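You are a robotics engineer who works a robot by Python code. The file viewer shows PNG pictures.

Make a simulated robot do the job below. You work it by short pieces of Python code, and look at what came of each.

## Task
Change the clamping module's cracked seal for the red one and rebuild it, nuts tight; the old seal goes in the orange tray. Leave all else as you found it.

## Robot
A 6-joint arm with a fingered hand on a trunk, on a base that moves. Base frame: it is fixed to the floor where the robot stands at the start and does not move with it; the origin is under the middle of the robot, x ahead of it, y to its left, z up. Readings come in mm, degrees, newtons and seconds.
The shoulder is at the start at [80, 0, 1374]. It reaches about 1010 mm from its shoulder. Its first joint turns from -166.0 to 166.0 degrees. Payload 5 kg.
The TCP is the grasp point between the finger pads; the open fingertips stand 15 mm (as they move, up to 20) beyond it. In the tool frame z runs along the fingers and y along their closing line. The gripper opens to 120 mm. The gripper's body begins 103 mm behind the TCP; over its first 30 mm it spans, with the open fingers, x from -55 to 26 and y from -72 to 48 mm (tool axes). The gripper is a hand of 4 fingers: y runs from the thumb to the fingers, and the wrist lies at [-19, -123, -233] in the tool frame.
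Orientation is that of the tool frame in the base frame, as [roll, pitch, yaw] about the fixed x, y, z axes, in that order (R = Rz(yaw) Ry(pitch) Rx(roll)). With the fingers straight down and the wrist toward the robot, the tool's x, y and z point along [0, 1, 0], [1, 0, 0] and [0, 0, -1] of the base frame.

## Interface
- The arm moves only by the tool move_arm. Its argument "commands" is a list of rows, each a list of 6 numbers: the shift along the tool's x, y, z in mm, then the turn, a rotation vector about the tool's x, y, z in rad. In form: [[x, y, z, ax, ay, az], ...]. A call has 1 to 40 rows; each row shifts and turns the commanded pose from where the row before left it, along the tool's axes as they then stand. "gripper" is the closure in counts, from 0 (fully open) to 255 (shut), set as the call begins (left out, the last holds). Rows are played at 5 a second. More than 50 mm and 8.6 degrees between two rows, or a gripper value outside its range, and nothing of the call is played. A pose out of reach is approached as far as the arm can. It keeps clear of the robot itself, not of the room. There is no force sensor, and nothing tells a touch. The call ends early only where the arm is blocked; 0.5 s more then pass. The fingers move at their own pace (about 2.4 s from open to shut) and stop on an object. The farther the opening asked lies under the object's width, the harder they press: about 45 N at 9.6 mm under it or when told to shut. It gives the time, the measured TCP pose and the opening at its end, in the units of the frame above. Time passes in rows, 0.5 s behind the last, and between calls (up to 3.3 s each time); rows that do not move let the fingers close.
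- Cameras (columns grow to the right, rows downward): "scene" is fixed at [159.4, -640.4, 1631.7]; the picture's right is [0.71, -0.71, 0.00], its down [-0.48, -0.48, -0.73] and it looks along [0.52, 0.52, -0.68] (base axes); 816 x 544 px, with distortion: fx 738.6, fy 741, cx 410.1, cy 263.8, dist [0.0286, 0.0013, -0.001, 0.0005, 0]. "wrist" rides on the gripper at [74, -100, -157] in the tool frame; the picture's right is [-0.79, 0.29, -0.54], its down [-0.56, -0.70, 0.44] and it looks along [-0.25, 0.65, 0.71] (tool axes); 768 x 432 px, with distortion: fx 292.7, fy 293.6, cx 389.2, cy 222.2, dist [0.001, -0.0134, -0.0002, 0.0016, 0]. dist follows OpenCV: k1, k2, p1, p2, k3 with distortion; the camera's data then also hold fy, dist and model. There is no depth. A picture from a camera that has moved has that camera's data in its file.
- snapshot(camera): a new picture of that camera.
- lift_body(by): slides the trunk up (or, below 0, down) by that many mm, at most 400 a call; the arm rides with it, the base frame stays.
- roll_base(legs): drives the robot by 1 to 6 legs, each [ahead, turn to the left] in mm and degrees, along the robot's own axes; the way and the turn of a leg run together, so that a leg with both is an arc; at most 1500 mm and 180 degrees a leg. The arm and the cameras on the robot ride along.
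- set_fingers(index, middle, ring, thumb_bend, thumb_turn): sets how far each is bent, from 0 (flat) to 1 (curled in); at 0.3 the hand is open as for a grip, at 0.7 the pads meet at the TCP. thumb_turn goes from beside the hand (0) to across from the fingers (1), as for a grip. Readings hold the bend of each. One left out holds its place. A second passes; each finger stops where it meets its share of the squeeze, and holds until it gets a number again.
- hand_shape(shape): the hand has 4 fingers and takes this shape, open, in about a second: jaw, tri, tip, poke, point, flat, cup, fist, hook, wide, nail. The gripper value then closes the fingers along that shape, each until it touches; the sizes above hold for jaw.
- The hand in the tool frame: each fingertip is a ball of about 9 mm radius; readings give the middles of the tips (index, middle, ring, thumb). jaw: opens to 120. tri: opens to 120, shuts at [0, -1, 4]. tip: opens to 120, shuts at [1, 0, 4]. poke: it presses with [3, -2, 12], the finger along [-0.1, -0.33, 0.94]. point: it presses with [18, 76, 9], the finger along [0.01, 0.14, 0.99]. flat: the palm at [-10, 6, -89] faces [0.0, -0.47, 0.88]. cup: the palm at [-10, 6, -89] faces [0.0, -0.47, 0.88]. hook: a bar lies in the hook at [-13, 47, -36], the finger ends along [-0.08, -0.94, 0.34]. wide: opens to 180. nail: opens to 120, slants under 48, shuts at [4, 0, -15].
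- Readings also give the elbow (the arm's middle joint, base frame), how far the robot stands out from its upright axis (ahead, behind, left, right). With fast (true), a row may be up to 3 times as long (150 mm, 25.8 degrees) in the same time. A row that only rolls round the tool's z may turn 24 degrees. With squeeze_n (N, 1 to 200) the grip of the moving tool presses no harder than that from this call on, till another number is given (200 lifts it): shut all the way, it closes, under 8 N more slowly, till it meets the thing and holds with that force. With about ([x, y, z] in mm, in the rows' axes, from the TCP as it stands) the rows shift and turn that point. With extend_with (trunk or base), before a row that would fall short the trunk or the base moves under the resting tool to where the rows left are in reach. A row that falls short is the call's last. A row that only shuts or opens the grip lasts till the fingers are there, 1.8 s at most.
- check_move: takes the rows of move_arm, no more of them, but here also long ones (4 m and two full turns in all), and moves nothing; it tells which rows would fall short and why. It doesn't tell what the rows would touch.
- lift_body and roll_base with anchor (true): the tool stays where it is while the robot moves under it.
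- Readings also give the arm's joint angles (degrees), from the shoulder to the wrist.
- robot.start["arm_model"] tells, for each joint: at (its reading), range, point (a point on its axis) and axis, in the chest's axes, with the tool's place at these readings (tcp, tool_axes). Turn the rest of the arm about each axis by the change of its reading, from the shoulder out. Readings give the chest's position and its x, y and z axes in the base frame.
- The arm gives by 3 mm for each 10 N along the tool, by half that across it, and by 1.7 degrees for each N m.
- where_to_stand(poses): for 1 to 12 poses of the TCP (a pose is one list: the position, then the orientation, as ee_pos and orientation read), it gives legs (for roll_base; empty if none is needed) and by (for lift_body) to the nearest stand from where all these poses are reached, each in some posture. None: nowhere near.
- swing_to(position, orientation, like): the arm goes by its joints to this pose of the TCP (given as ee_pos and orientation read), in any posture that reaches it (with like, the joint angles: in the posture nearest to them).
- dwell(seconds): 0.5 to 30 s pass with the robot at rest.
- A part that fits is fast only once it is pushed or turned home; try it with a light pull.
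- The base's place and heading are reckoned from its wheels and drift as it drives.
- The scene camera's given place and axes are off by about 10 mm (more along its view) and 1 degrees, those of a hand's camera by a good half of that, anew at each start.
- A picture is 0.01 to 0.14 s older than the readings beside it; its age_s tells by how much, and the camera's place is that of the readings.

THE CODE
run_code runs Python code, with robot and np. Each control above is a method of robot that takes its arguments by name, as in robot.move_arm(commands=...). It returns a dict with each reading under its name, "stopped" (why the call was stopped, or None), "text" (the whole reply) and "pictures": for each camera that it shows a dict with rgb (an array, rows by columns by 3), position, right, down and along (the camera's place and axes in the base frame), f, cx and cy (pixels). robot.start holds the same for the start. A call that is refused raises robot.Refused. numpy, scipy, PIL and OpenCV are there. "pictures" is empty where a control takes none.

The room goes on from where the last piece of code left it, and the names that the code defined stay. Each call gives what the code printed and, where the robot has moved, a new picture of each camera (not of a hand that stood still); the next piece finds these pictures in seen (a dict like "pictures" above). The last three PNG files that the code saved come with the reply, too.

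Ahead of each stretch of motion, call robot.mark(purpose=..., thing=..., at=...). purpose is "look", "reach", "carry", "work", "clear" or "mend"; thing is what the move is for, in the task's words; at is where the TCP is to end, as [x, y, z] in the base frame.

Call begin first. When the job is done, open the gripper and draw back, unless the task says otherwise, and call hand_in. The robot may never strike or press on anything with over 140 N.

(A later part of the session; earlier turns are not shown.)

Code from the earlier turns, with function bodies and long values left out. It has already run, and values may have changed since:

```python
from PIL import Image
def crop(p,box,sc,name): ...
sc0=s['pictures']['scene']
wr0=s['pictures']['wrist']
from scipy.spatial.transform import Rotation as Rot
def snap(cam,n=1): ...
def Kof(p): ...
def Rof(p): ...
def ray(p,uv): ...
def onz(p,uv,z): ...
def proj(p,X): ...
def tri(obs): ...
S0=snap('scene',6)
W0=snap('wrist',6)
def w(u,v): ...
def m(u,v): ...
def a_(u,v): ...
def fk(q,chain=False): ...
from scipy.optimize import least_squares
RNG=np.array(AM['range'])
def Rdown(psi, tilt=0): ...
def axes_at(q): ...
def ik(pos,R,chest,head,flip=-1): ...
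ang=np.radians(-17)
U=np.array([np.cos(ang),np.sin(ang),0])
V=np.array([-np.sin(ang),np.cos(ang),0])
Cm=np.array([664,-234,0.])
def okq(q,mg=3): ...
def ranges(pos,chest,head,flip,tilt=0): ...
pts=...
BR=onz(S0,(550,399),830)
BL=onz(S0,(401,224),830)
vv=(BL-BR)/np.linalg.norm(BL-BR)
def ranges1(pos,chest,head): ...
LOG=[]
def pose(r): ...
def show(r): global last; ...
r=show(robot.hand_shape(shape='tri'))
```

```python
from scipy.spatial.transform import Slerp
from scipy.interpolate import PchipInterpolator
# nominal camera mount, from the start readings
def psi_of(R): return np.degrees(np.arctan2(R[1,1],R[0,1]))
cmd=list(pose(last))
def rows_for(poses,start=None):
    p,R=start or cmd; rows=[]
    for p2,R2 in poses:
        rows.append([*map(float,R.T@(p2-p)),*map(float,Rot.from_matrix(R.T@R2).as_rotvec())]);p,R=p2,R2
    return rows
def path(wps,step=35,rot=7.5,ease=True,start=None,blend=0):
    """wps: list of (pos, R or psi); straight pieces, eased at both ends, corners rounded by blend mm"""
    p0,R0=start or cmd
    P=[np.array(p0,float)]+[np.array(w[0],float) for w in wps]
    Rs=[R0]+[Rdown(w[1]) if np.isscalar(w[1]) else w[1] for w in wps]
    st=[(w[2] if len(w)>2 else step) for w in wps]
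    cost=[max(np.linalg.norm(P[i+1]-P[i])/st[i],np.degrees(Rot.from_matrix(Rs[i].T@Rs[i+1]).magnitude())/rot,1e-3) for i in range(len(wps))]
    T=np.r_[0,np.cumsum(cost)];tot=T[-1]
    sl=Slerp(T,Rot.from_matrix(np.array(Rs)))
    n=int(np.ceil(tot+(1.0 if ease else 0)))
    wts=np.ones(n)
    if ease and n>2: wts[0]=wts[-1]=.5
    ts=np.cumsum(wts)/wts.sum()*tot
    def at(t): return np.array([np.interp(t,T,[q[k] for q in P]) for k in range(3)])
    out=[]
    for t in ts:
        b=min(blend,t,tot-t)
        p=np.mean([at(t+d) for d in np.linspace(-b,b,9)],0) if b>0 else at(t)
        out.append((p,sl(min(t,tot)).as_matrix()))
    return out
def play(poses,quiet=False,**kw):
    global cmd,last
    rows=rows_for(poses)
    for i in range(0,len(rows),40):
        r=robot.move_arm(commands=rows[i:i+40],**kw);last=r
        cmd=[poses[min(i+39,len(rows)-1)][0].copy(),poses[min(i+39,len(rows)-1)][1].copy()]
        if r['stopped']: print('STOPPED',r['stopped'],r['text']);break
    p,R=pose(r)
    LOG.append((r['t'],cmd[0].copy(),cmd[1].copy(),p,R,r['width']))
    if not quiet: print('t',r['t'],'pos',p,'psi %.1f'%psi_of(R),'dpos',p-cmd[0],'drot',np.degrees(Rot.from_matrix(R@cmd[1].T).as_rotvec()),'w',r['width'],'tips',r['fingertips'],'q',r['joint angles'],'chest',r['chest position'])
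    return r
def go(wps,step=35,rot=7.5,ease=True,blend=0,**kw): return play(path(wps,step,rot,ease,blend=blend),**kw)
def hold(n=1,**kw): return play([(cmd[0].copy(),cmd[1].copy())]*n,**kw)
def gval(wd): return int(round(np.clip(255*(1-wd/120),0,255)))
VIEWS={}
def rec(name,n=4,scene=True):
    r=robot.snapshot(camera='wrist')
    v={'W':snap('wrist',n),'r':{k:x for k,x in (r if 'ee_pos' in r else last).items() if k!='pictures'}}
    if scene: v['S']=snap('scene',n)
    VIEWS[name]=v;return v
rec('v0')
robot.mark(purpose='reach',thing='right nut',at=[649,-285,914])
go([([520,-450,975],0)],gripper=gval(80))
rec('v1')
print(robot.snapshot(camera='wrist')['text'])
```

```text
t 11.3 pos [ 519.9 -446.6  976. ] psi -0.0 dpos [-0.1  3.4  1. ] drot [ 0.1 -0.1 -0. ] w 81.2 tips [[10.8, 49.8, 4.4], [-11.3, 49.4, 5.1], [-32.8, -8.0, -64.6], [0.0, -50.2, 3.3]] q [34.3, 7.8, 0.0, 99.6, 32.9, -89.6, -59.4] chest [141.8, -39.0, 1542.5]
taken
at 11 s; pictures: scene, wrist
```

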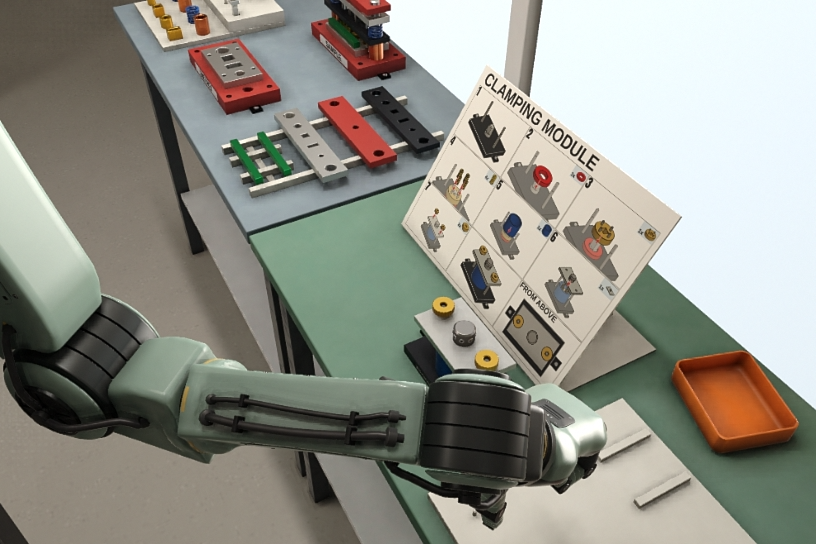

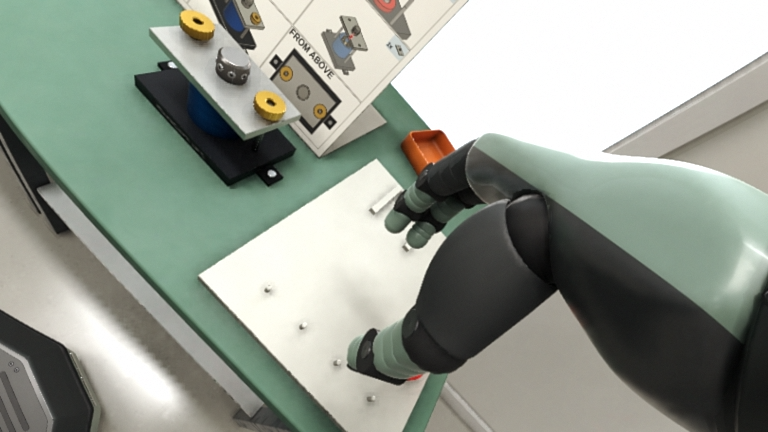

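```python
def Tcam(p):
    T=np.eye(4);T[:3,:3]=Rot.from_matrix(Rof(p)).as_matrix();T[:3,3]=p['position'];return T
def Ttool_r(r):
    T=np.eye(4);T[:3,3],T[:3,:3]=pose(r);return T
for nm,p,rr in [('start',wr0,robot.start),('W0',W0,robot.start),('v0',VIEWS['v0']['W'],VIEWS['v0']['r']),('v1',VIEWS['v1']['W'],VIEWS['v1']['r']),('v1m',last['pictures']['wrist'],last)]:
    X=np.linalg.inv(Ttool_r(rr))@Tcam(p);print(nm,X[:3,3],np.degrees(Rot.from_matrix(X[:3,:3]).as_rotvec()),p['position'])
cmd=list(pose(last))
go([([595,-355,975],-32)],gripper=gval(56))
rec('v2');print(VIEWS['v2']['W']['position'],last['pictures']['wrist']['position'])
```

```text
Traceback (most recent call last):
  File "code9", line 6, in <module>
    for nm,p,rr in [('start',wr0,robot.start),('W0',W0,robot.start),('v0',VIEWS['v0']['W'],VIEWS['v0']['r']),('v1',VIEWS['v1']['W'],VIEWS['v1']['r']),('v1m',last['pictures']['wrist'],last)]:
                                                                                                                                                             ~~~~~~~~~~~~~~~~^^^^^^^^^
KeyError: 'wrist'
at 11 s; pictures: none, as the robot has not moved
```

```python
for nm,p,rr in [('start',wr0,robot.start),('W0',W0,robot.start),('v0',VIEWS['v0']['W'],VIEWS['v0']['r']),('v1',VIEWS['v1']['W'],VIEWS['v1']['r'])]:
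    X=np.linalg.inv(Ttool_r(rr))@Tcam(p);print(nm,X[:3,3],np.degrees(Rot.from_matrix(X[:3,:3]).as_rotvec()),p['position'])
print(robot.snapshot(camera='wrist').keys())
cmd=list(pose(last))
go([([595,-355,975],-32)],gripper=gval(56))
rec('v2');X=np.linalg.inv(Ttool_r(last))@Tcam(VIEWS['v2']['W']);print(X[:3,3],np.degrees(Rot.from_matrix(X[:3,:3]).as_rotvec()))
```

```text
start [  72.43  -99.43 -158.5 ] [-34.77  48.14 140.57] [ 275.1 -556.3 1131.9]
W0 [  72.43  -99.43 -158.5 ] [-34.77  48.14 140.57] [ 275.1 -556.3 1131.9]
v0 [  76.04  -97.94 -157.33] [-34.65  48.04 140.61] [ 273.9 -555.6 1131.1]
v1 [  74.18  -99.22 -158.34] [-34.73  47.97 140.65] [ 420.4 -372.7 1134.3]
dict_keys(['stopped', 'text', 'taken', 'pictures'])
t 12.8 pos [ 594.9 -356.9  974.3] psi -32.0 dpos [-0.1 -1.9 -0.7] drot [-0.2   0.24 -0.  ] w 56.3 tips [[11.0, 37.0, 5.1], [-10.4, 37.3, 3.3], [-32.8, -8.0, -64.6], [-0.2, -38.0, 2.7]] q [9.9, -2.6, 0.0, 111.6, 4.8, -72.3, -8.1] chest [142.0, -39.1, 1542.5]
[  75.89  -98.1  -157.93] [-34.91  48.03 140.49]
at 13 s; pictures: scene, wrist
```

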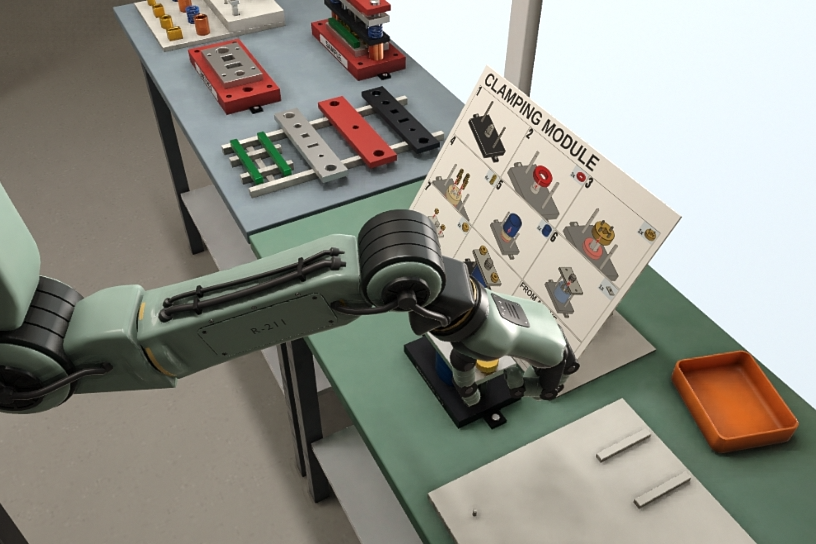

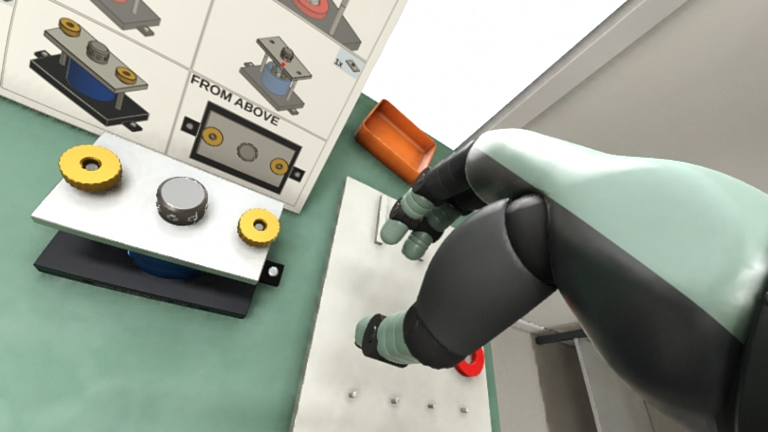

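```python
from PIL import ImageDraw
def gcrop(p,box,sc,name,marks=None,lines=None,gain=1.0,grid=20):
    a=p['rgb'] if isinstance(p,dict) else p
    if gain!=1: a=(255*(a/255.)**(1/gain)).astype(np.uint8)
    im=Image.fromarray(a).crop(box);im=im.resize((int(im.width*sc),int(im.height*sc)),Image.BICUBIC);d=ImageDraw.Draw(im)
    f=lambda u,v:((u-box[0]+.5)*sc-.5,(v-box[1]+.5)*sc-.5)
    if grid:
        for u in range(-(-box[0]//grid)*grid,box[2],grid): x=f(u,0)[0];d.line([(x,0),(x,8)],fill='red');d.text((x+2,8),str(u),fill='red')
        for v in range(-(-box[1]//grid)*grid,box[3],grid): y=f(0,v)[1];d.line([(0,y),(8,y)],fill='red');d.text((10,y-5),str(v),fill='red')
    for q in (marks if marks is not None else []):
        x,y=f(*q[:2]);d.ellipse([x-1.5,y-1.5,x+1.5,y+1.5],fill=(q[2] if len(q)>2 else 'magenta'))
    for L in (lines or []):
        col='cyan'
        if isinstance(L,tuple): L,col=L
        d.line([f(*q) for q in L],fill=col,width=1)
    im.save(name);return im
gcrop(VIEWS['v2']['W'],(20,110,320,330),5,'a.png',gain=1.5)
gcrop(VIEWS['v1']['W'],(120,0,400,200),5,'b.png',gain=1.5)
gcrop(VIEWS['v2']['S'],(400,260,600,430),6,'c.png',gain=1.5)
```

```text
at 13 s; pictures: a.png, b.png, c.png
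```

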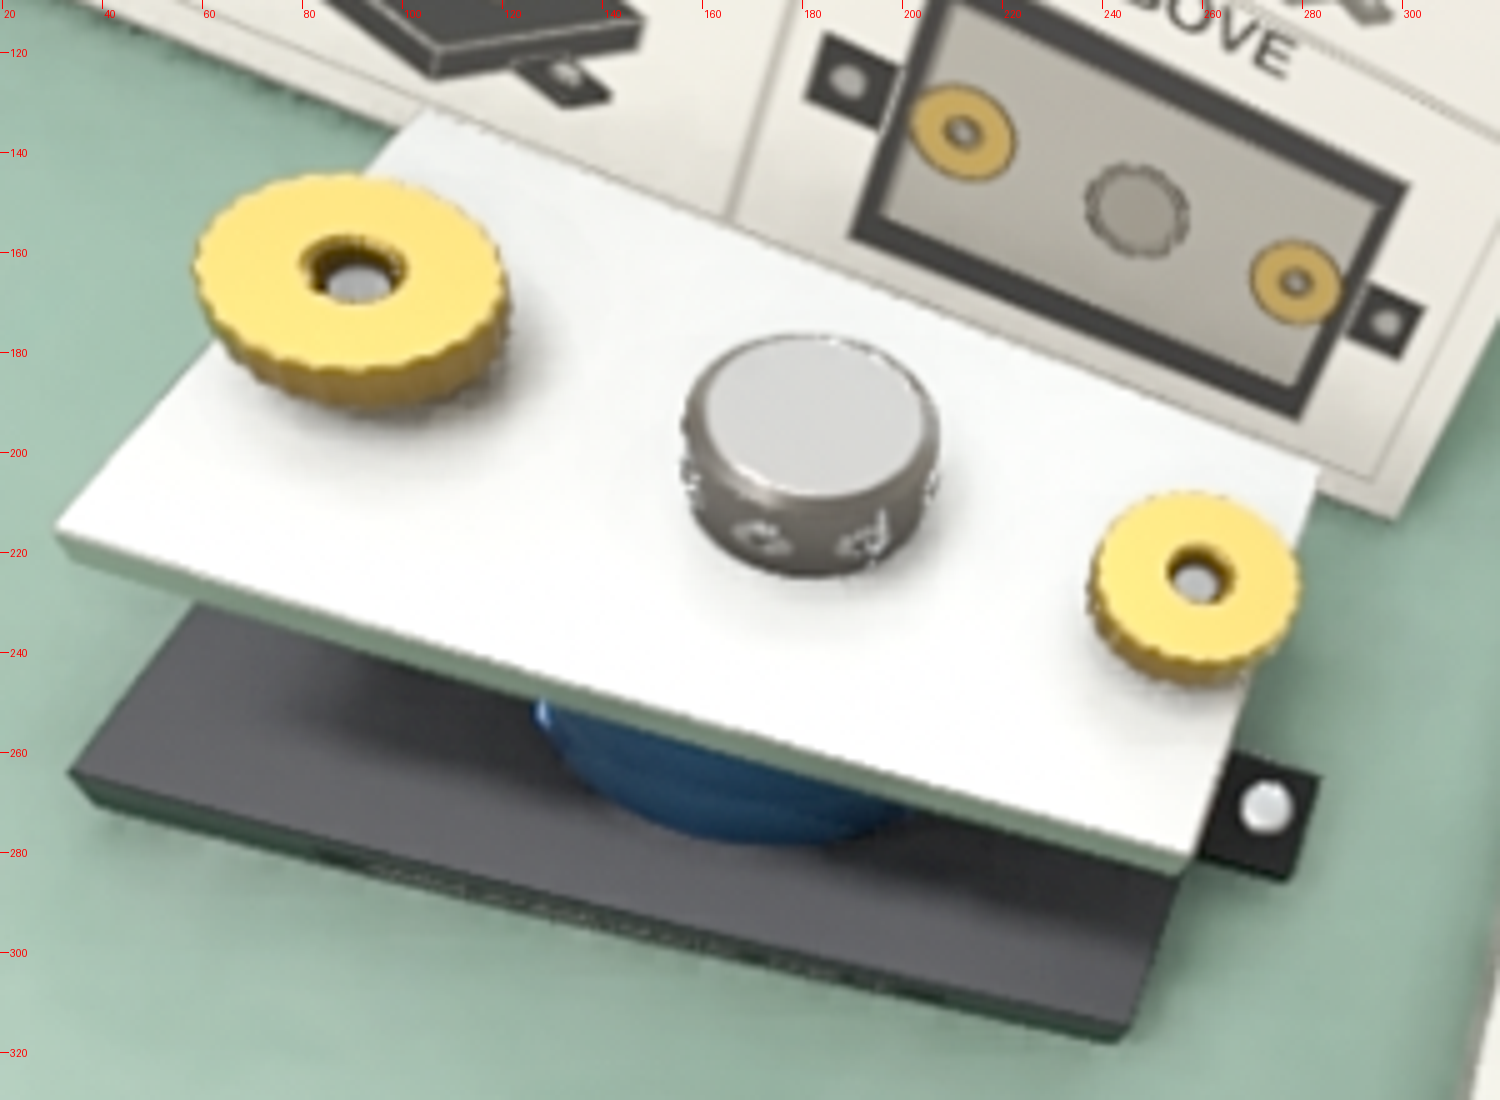

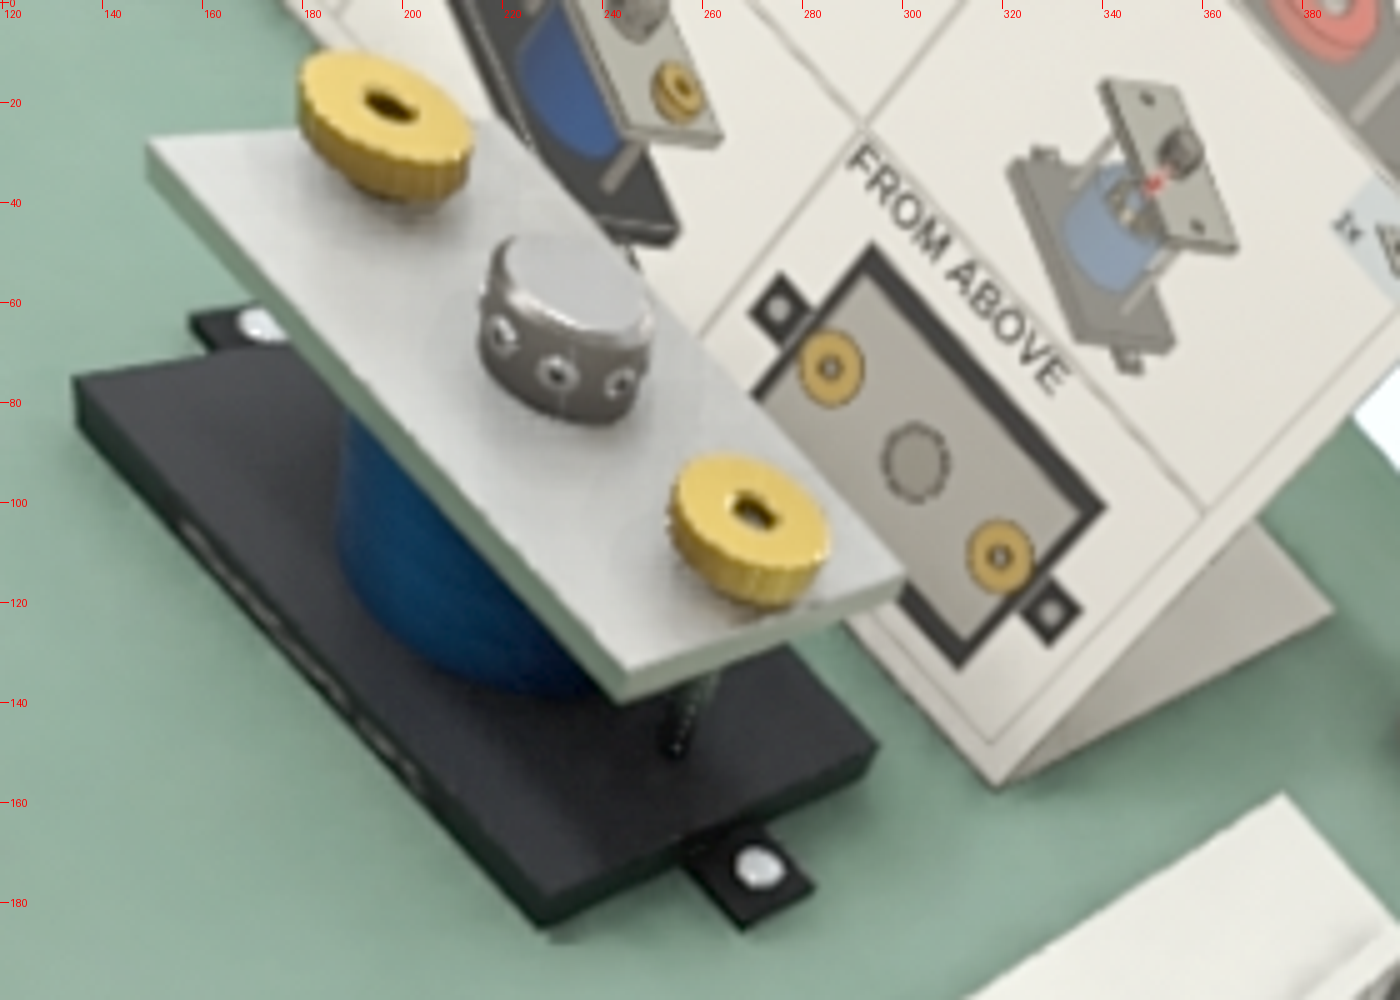

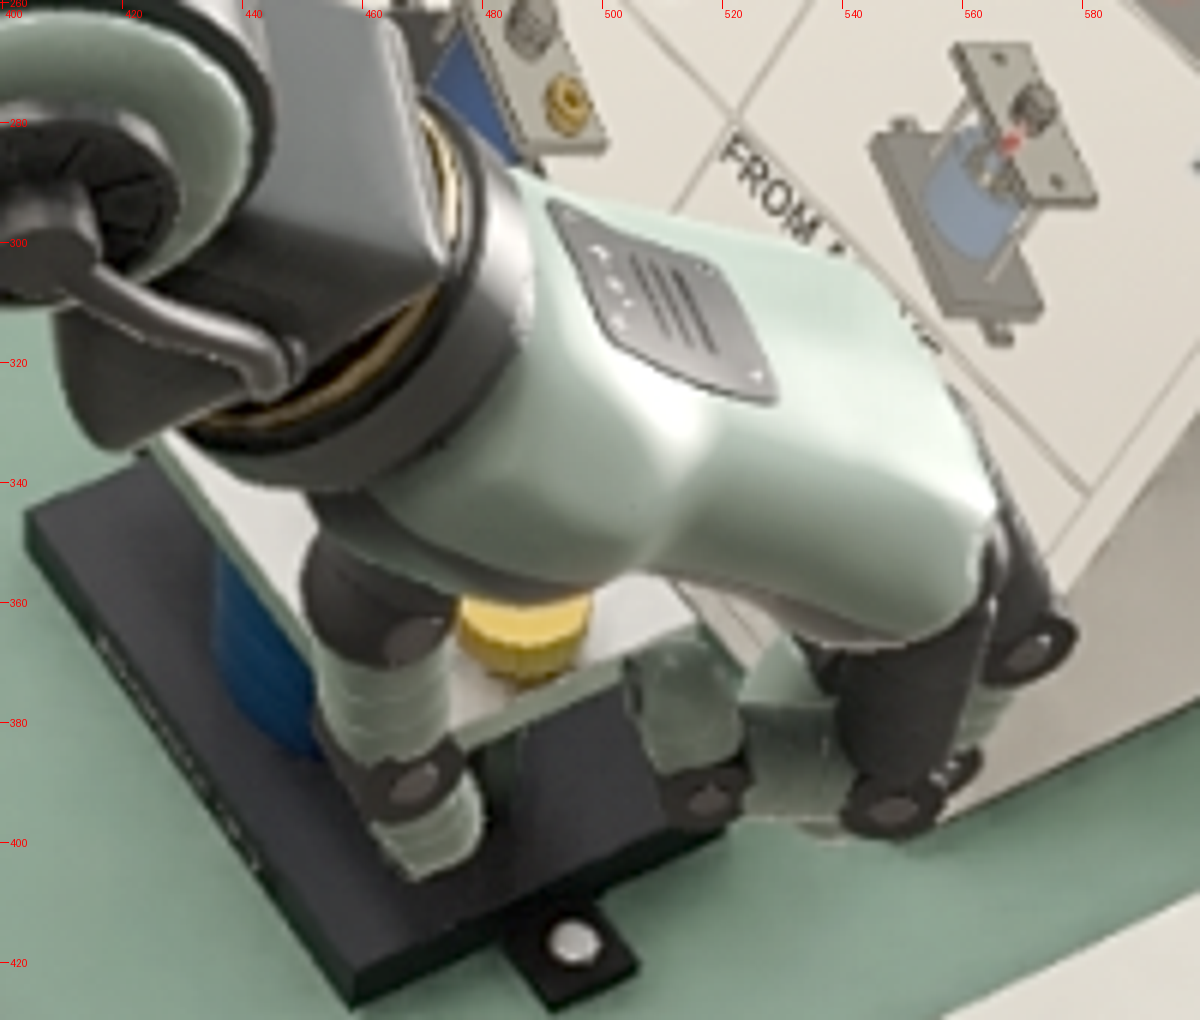

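```python
XN=np.eye(4);XN[:3,:3]=np.mean([ (np.linalg.inv(Ttool_r(v['r']))@Tcam(v['W']))[:3,:3] for v in VIEWS.values()],0);XN[:3,:3]=Rot.from_matrix(XN[:3,:3]).as_matrix();XN[:3,3]=[74,-100,-157]
KW,DW=Kof(wr0),np.array(wr0['dist'],float);KS,DS=Kof(sc0),np.array(sc0['dist'],float)
def pj(T,X,cam='W'):
    X=np.atleast_2d(np.array(X,float));Xc=(X-T[:3,3])@T[:3,:3]
    K,D=(KW,DW) if cam=='W' else (KS,DS)
    x=Xc[:,0]/Xc[:,2];y=Xc[:,1]/Xc[:,2];r2=x*x+y*y;k=1+D[0]*r2+D[1]*r2*r2
    xd=x*k+2*D[2]*x*y+D[3]*(r2+2*x*x);yd=y*k+D[2]*(r2+2*y*y)+2*D[3]*x*y
    return np.c_[K[0,0]*xd+K[0,2],K[1,1]*yd+K[1,2]]
def sph(c,r,eye,n=40):
    c=np.array(c,float);d=c-eye;L=np.linalg.norm(d);d/=L;a=np.cross(d,[0,0,1.]);a/=np.linalg.norm(a);b=np.cross(d,a)
    t=np.linspace(0,2*np.pi,n);rr=r*np.sqrt(1-r*r/L/L)
    return c-d*r*r/L+rr*(np.outer(np.cos(t),a)+np.outer(np.sin(t),b))
ims=[]
for k in ('v0','v1','v2'):
    tips=VIEWS[k]['r']['fingertips']
    ims.append(gcrop(VIEWS[k]['W'],(325,180,450,425),4.5,'t.png',lines=[pj(XN,sph(tips[i],9,XN[:3,3])) for i in (0,1,3)],gain=1.4))
def hcat(ims,name):
    W=sum(i.width for i in ims);o=Image.new('RGB',(W,max(i.height for i in ims)));x=0
    for i in ims:o.paste(i,(x,0));x+=i.width
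    o.save(name)
hcat(ims,'a.png')
gcrop(VIEWS['v1']['W'],(190,120,460,432),4,'b.png')
gcrop(VIEWS['v2']['W'],(280,90,520,432),4,'c.png')
```

```text
at 13 s; pictures: a.png, b.png, c.png
```

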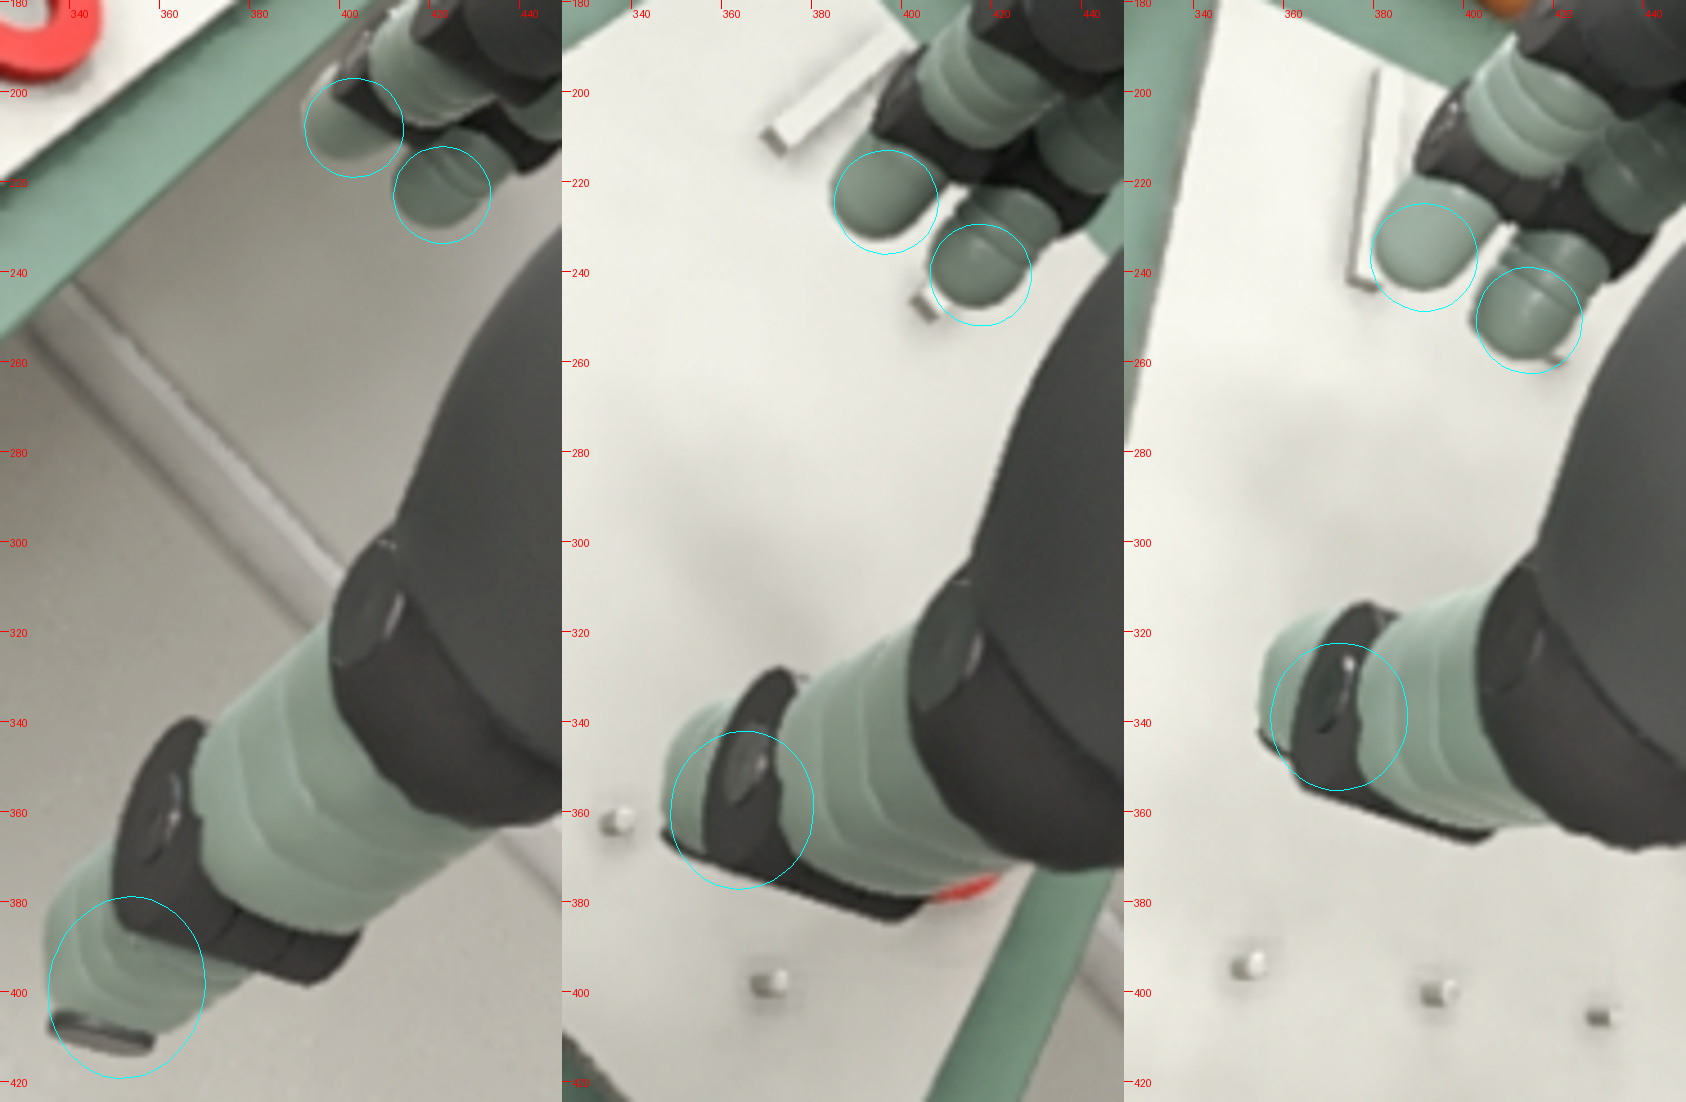

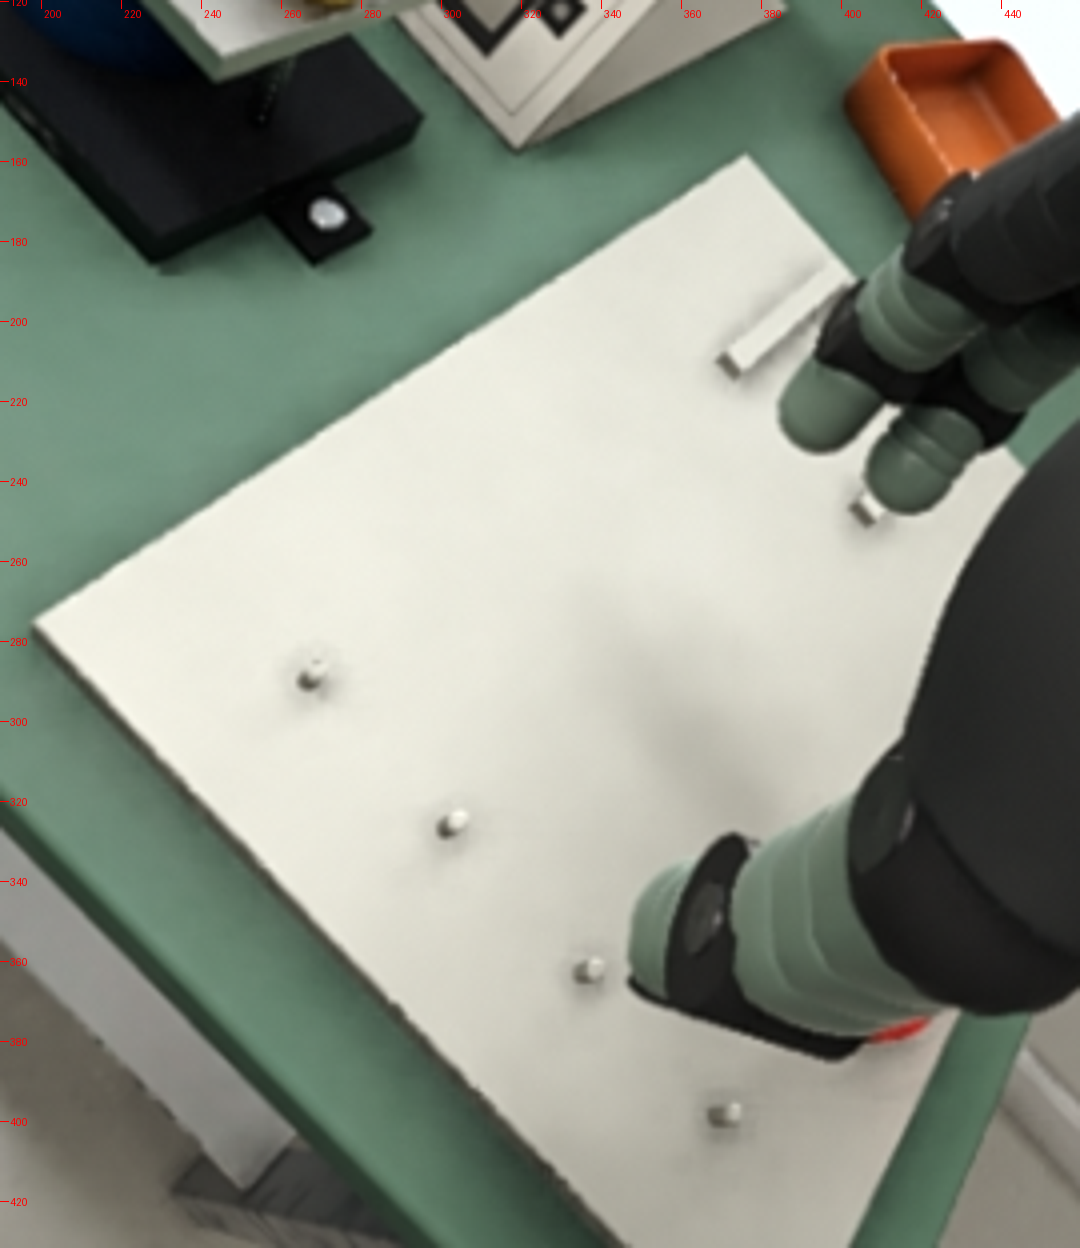

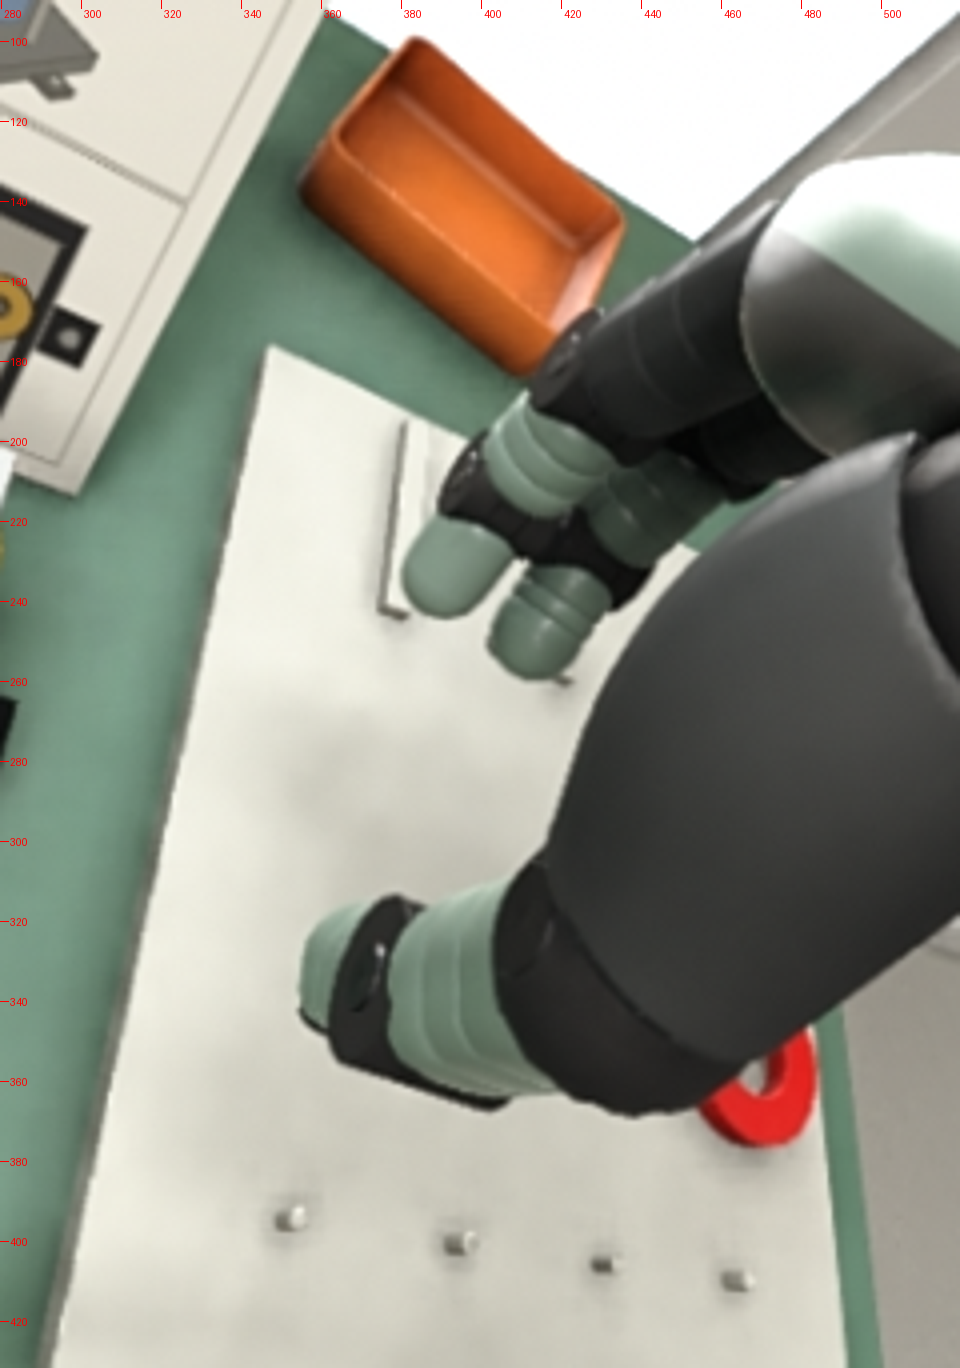

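```python
def mk(p,R):
    T=np.eye(4);T[:3,:3]=R;T[:3,3]=p;return T
def ex(d): return mk(d[:3],Rot.from_rotvec(np.radians(d[3:6])).as_matrix())
def lg(T): return np.r_[T[:3,3],np.degrees(Rot.from_matrix(T[:3,:3]).as_rotvec())]
inv=np.linalg.inv
VIEWS['v2']['T']=mk(*cmd);VIEWS['v1']['T']=Ttool_r(VIEWS['v1']['r'])
VIEWS['v0']['T']=VIEWS['v1']['T']@inv(mk([520,-450,975],Rdown(0)))@Ttool_r(VIEWS['v0']['r'])
def rec(name,n=4,scene=True):
    v={'W':snap('wrist',n),'r':{k:x for k,x in last.items() if k!='pictures'},'T':mk(*cmd)}
    if scene: v['S']=snap('scene',n)
    VIEWS[name]=v;return v
def cp(b,sc): return lambda x,y:(b[0]+(x+.5)/sc-.5,b[1]+(y+.5)/sc-.5)
c2=cp((20,110),5);c1=cp((120,0),5);c1b=cp((190,120),4);c2b=cp((280,90),4);cs=cp((400,260),6)
OBS={'v2':{'pNL':c2(54,524),'pNR':c2(1192,854),'pFR':c2(1321,465),'pFL':c2(425,108),'nL':c2(353,268),'nR':c2(1200,574),'knob':c2(813,414),'bNL':c2(68,771),'bNR':c2(1131,1024),'scr':c2(1266,806),'cBL':c2(850,237),'cBR':c2(1300,420),'cTR':c2(1410,185),'cnL':c2(963,132),'cnR':c2(1295,283),'csL':c2(848,80),'csR':c2(1387,322),'cc':c2(1397,519),'mFL':c2b(270,344),'g1':c2b(298,1217),'g2':c2b(468,1242),'g3':c2b(611,1263),'g4':c2b(745,1280),'cx':c2b(186,203)},
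'v1':{'pNL':c1(146,141),'pNR':c1(626,672),'pFR':c1(903,571),'pFL':c1(482,119),'nL':c1(391,105),'nR':c1(755,511),'knob':c1(572,282),'bNL':c1(72,377),'bNR':c1(549,900),'bFR':c1(879,744),'scr':c1(760,867),'cTL':c1(872,241),'cTR':c1(1107,508),'cBR':c1(958,670),'cnL':c1(830,367),'cnR':c1(1000,556),'csL':c1(780,310),'csR':c1(1052,612),'cc':c1(997,788),'cb':c1(1335,608),'mFL':c1b(746,154),'mNL':c1b(31,622),'g1':c1b(317,671),'g2':c1b(458,820),'g3':c1b(595,967),'g4':c1b(732,1111),'cx':c1(1206,513)},
'S':{'pNL':m(168,252),'pNR':m(532,738),'pFR':m(884,582),'nL':m(374,170),'nR':m(679,548),'knob':m(520,330),'bNL':m(98,455),'bNR':m(484,992),'bFR':m(920,790),'scr':m(741,959),'cTL':m(940,133),'cBL':m(787,360),'cnL':m(899,290),'csL':m(843,225),'cc':a_(525,246),'cb':a_(897,68),'mFL':a_(779,238),'mNL':a_(97,571),'cx':cs(1090,496),'cBR':a_(492,163),'cTR':a_(577,44),'csR':a_(545,119),'cnR':a_(514,82)}}
names=sorted({k for o in OBS.values() for k in o})
X0={}
for k in names:
    ob=[((S0 if v=='S' else VIEWS[v]['W']),o[k]) for v,o in OBS.items() if k in o];X0[k]=tri(ob)[0]
ta=cp((325,180),4.5)
TIPOBS=[(VIEWS['v1']['r']['fingertips'][0],ta(879-562,192)),(VIEWS['v1']['r']['fingertips'][1],ta(976-562,261)),(VIEWS['v2']['r']['fingertips'][0],ta(1422-1124,243)),(VIEWS['v2']['r']['fingertips'][1],ta(1520-1124,311)),(VIEWS['v0']['r']['fingertips'][1],ta(438,183))]
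TS0=Tcam(S0)
def res(x):
    dX,dS=x[:6],x[6:12];dv={'v1':x[12:18],'v2':x[18:24]};Pt=x[24:].reshape(-1,3)
    X=XN@ex(dX);r=[dX/[3,3,3,.4,.4,.4],dS/[8,8,12,.8,.8,.8],dv['v1']/[.6,.6,.6,.1,.1,.1],dv['v2']/[.6,.6,.6,.1,.1,.1]]
    for v,o in OBS.items():
        T=TS0@ex(dS) if v=='S' else VIEWS[v]['T']@ex(dv[v])@X
        r.append((pj(T,[Pt[names.index(k)] for k in o],'S' if v=='S' else 'W')-np.array(list(o.values()))).ravel()/.35)
    r.append((pj(X,[t for t,_ in TIPOBS])-np.array([q for _,q in TIPOBS])).ravel()/2)
    return np.concatenate(r)
sol=least_squares(res,np.r_[np.zeros(24),np.concatenate([X0[k] for k in names])],loss='soft_l1')
x=sol.x;print('rms',np.sqrt(np.mean(sol.fun**2)));print(x[:24].reshape(4,6));print('cam in tool',(XN@ex(x[:6]))[:3,3]);print(sol.fun[-10:]*2)
PT=dict(zip(names,x[24:].reshape(-1,3)))
for k in names: print(k,PT[k])
x_pt=x.copy()
```

```text
rms 0.8372911617996006
[[ 0.2   3.59 -0.11  0.49  0.13 -0.15]
 [-0.44  8.02 -1.89  0.59  0.32 -0.26]
 [ 0.39 -0.36 -0.15 -0.    0.09  0.06]
 [-0.09  0.66  0.13 -0.02 -0.1  -0.11]]
cam in tool [  71.86 -102.52 -155.6 ]
[ 0.73  0.18  0.09  1.17 -0.43  0.92  1.05 -0.01 -0.02  1.02]
bFR [ 701.02 -317.98  836.6 ]
bNL [ 649.07 -147.33  836.73]
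bNR [ 607.37 -290.43  835.73]
cBL [ 764.9  -231.65  841.04]
cBR [ 739.31 -320.41  839.61]
cTL [ 794.28 -241.21  893.29]
cTR [ 769.21 -329.58  891.59]
cb [ 908.5  -400.34  824.25]
cc [ 726.3  -347.35  824.23]
cnL [ 777.22 -248.08  865.56]
cnR [ 757.87 -312.74  865.21]
csL [ 784.25 -228.09  864.65]
csR [ 751.56 -332.49  865.84]
cx [ 772.07 -351.43  907.38]
g1 [ 526.32 -387.85  839.47]
g2 [ 511.88 -435.38  839.42]
g3 [ 497.67 -483.1   837.1 ]
g4 [ 483.25 -531.03  837.79]
knob [ 674.94 -232.84  918.98]
mFL [ 793.54 -416.58  831.76]
mNL [ 507.4  -329.64  830.2 ]
nL [ 690.3  -181.72  913.55]
nR [ 659.88 -284.89  912.81]
pFL [ 729.66 -179.38  898.08]
pFR [ 692.48 -308.21  896.59]
pNL [ 658.43 -157.82  897.05]
pNR [ 619.34 -287.54  897.28]
scr [ 651.5  -315.85  828.74]
at 13 s; pictures: none, as the robot has not moved
```

```python
go([([660,-285,950],-66)],gripper=gval(48))
rec('v3')
gcrop(VIEWS['v3']['W'],(180,170,480,432),5,'a.png',gain=1.3)
gcrop(VIEWS['v3']['S'],(390,250,590,430),6,'b.png',gain=1.5)
```

```text
t 14.5 pos [ 661.  -287.5  950.1] psi -66.1 dpos [ 1.  -2.5  0.1] drot [-0.13  0.05 -0.1 ] w 48.3 tips [[11.2, 31.9, 3.3], [-10.9, 33.0, 4.6], [-33.0, -9.3, -65.6], [0.6, -34.1, 2.6]] q [-15.0, 2.6, 0.0, 101.3, -28.5, -79.9, 49.9] chest [141.7, -39.0, 1542.5]
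at 14 s; pictures: scene, wrist, a.png, b.png
```

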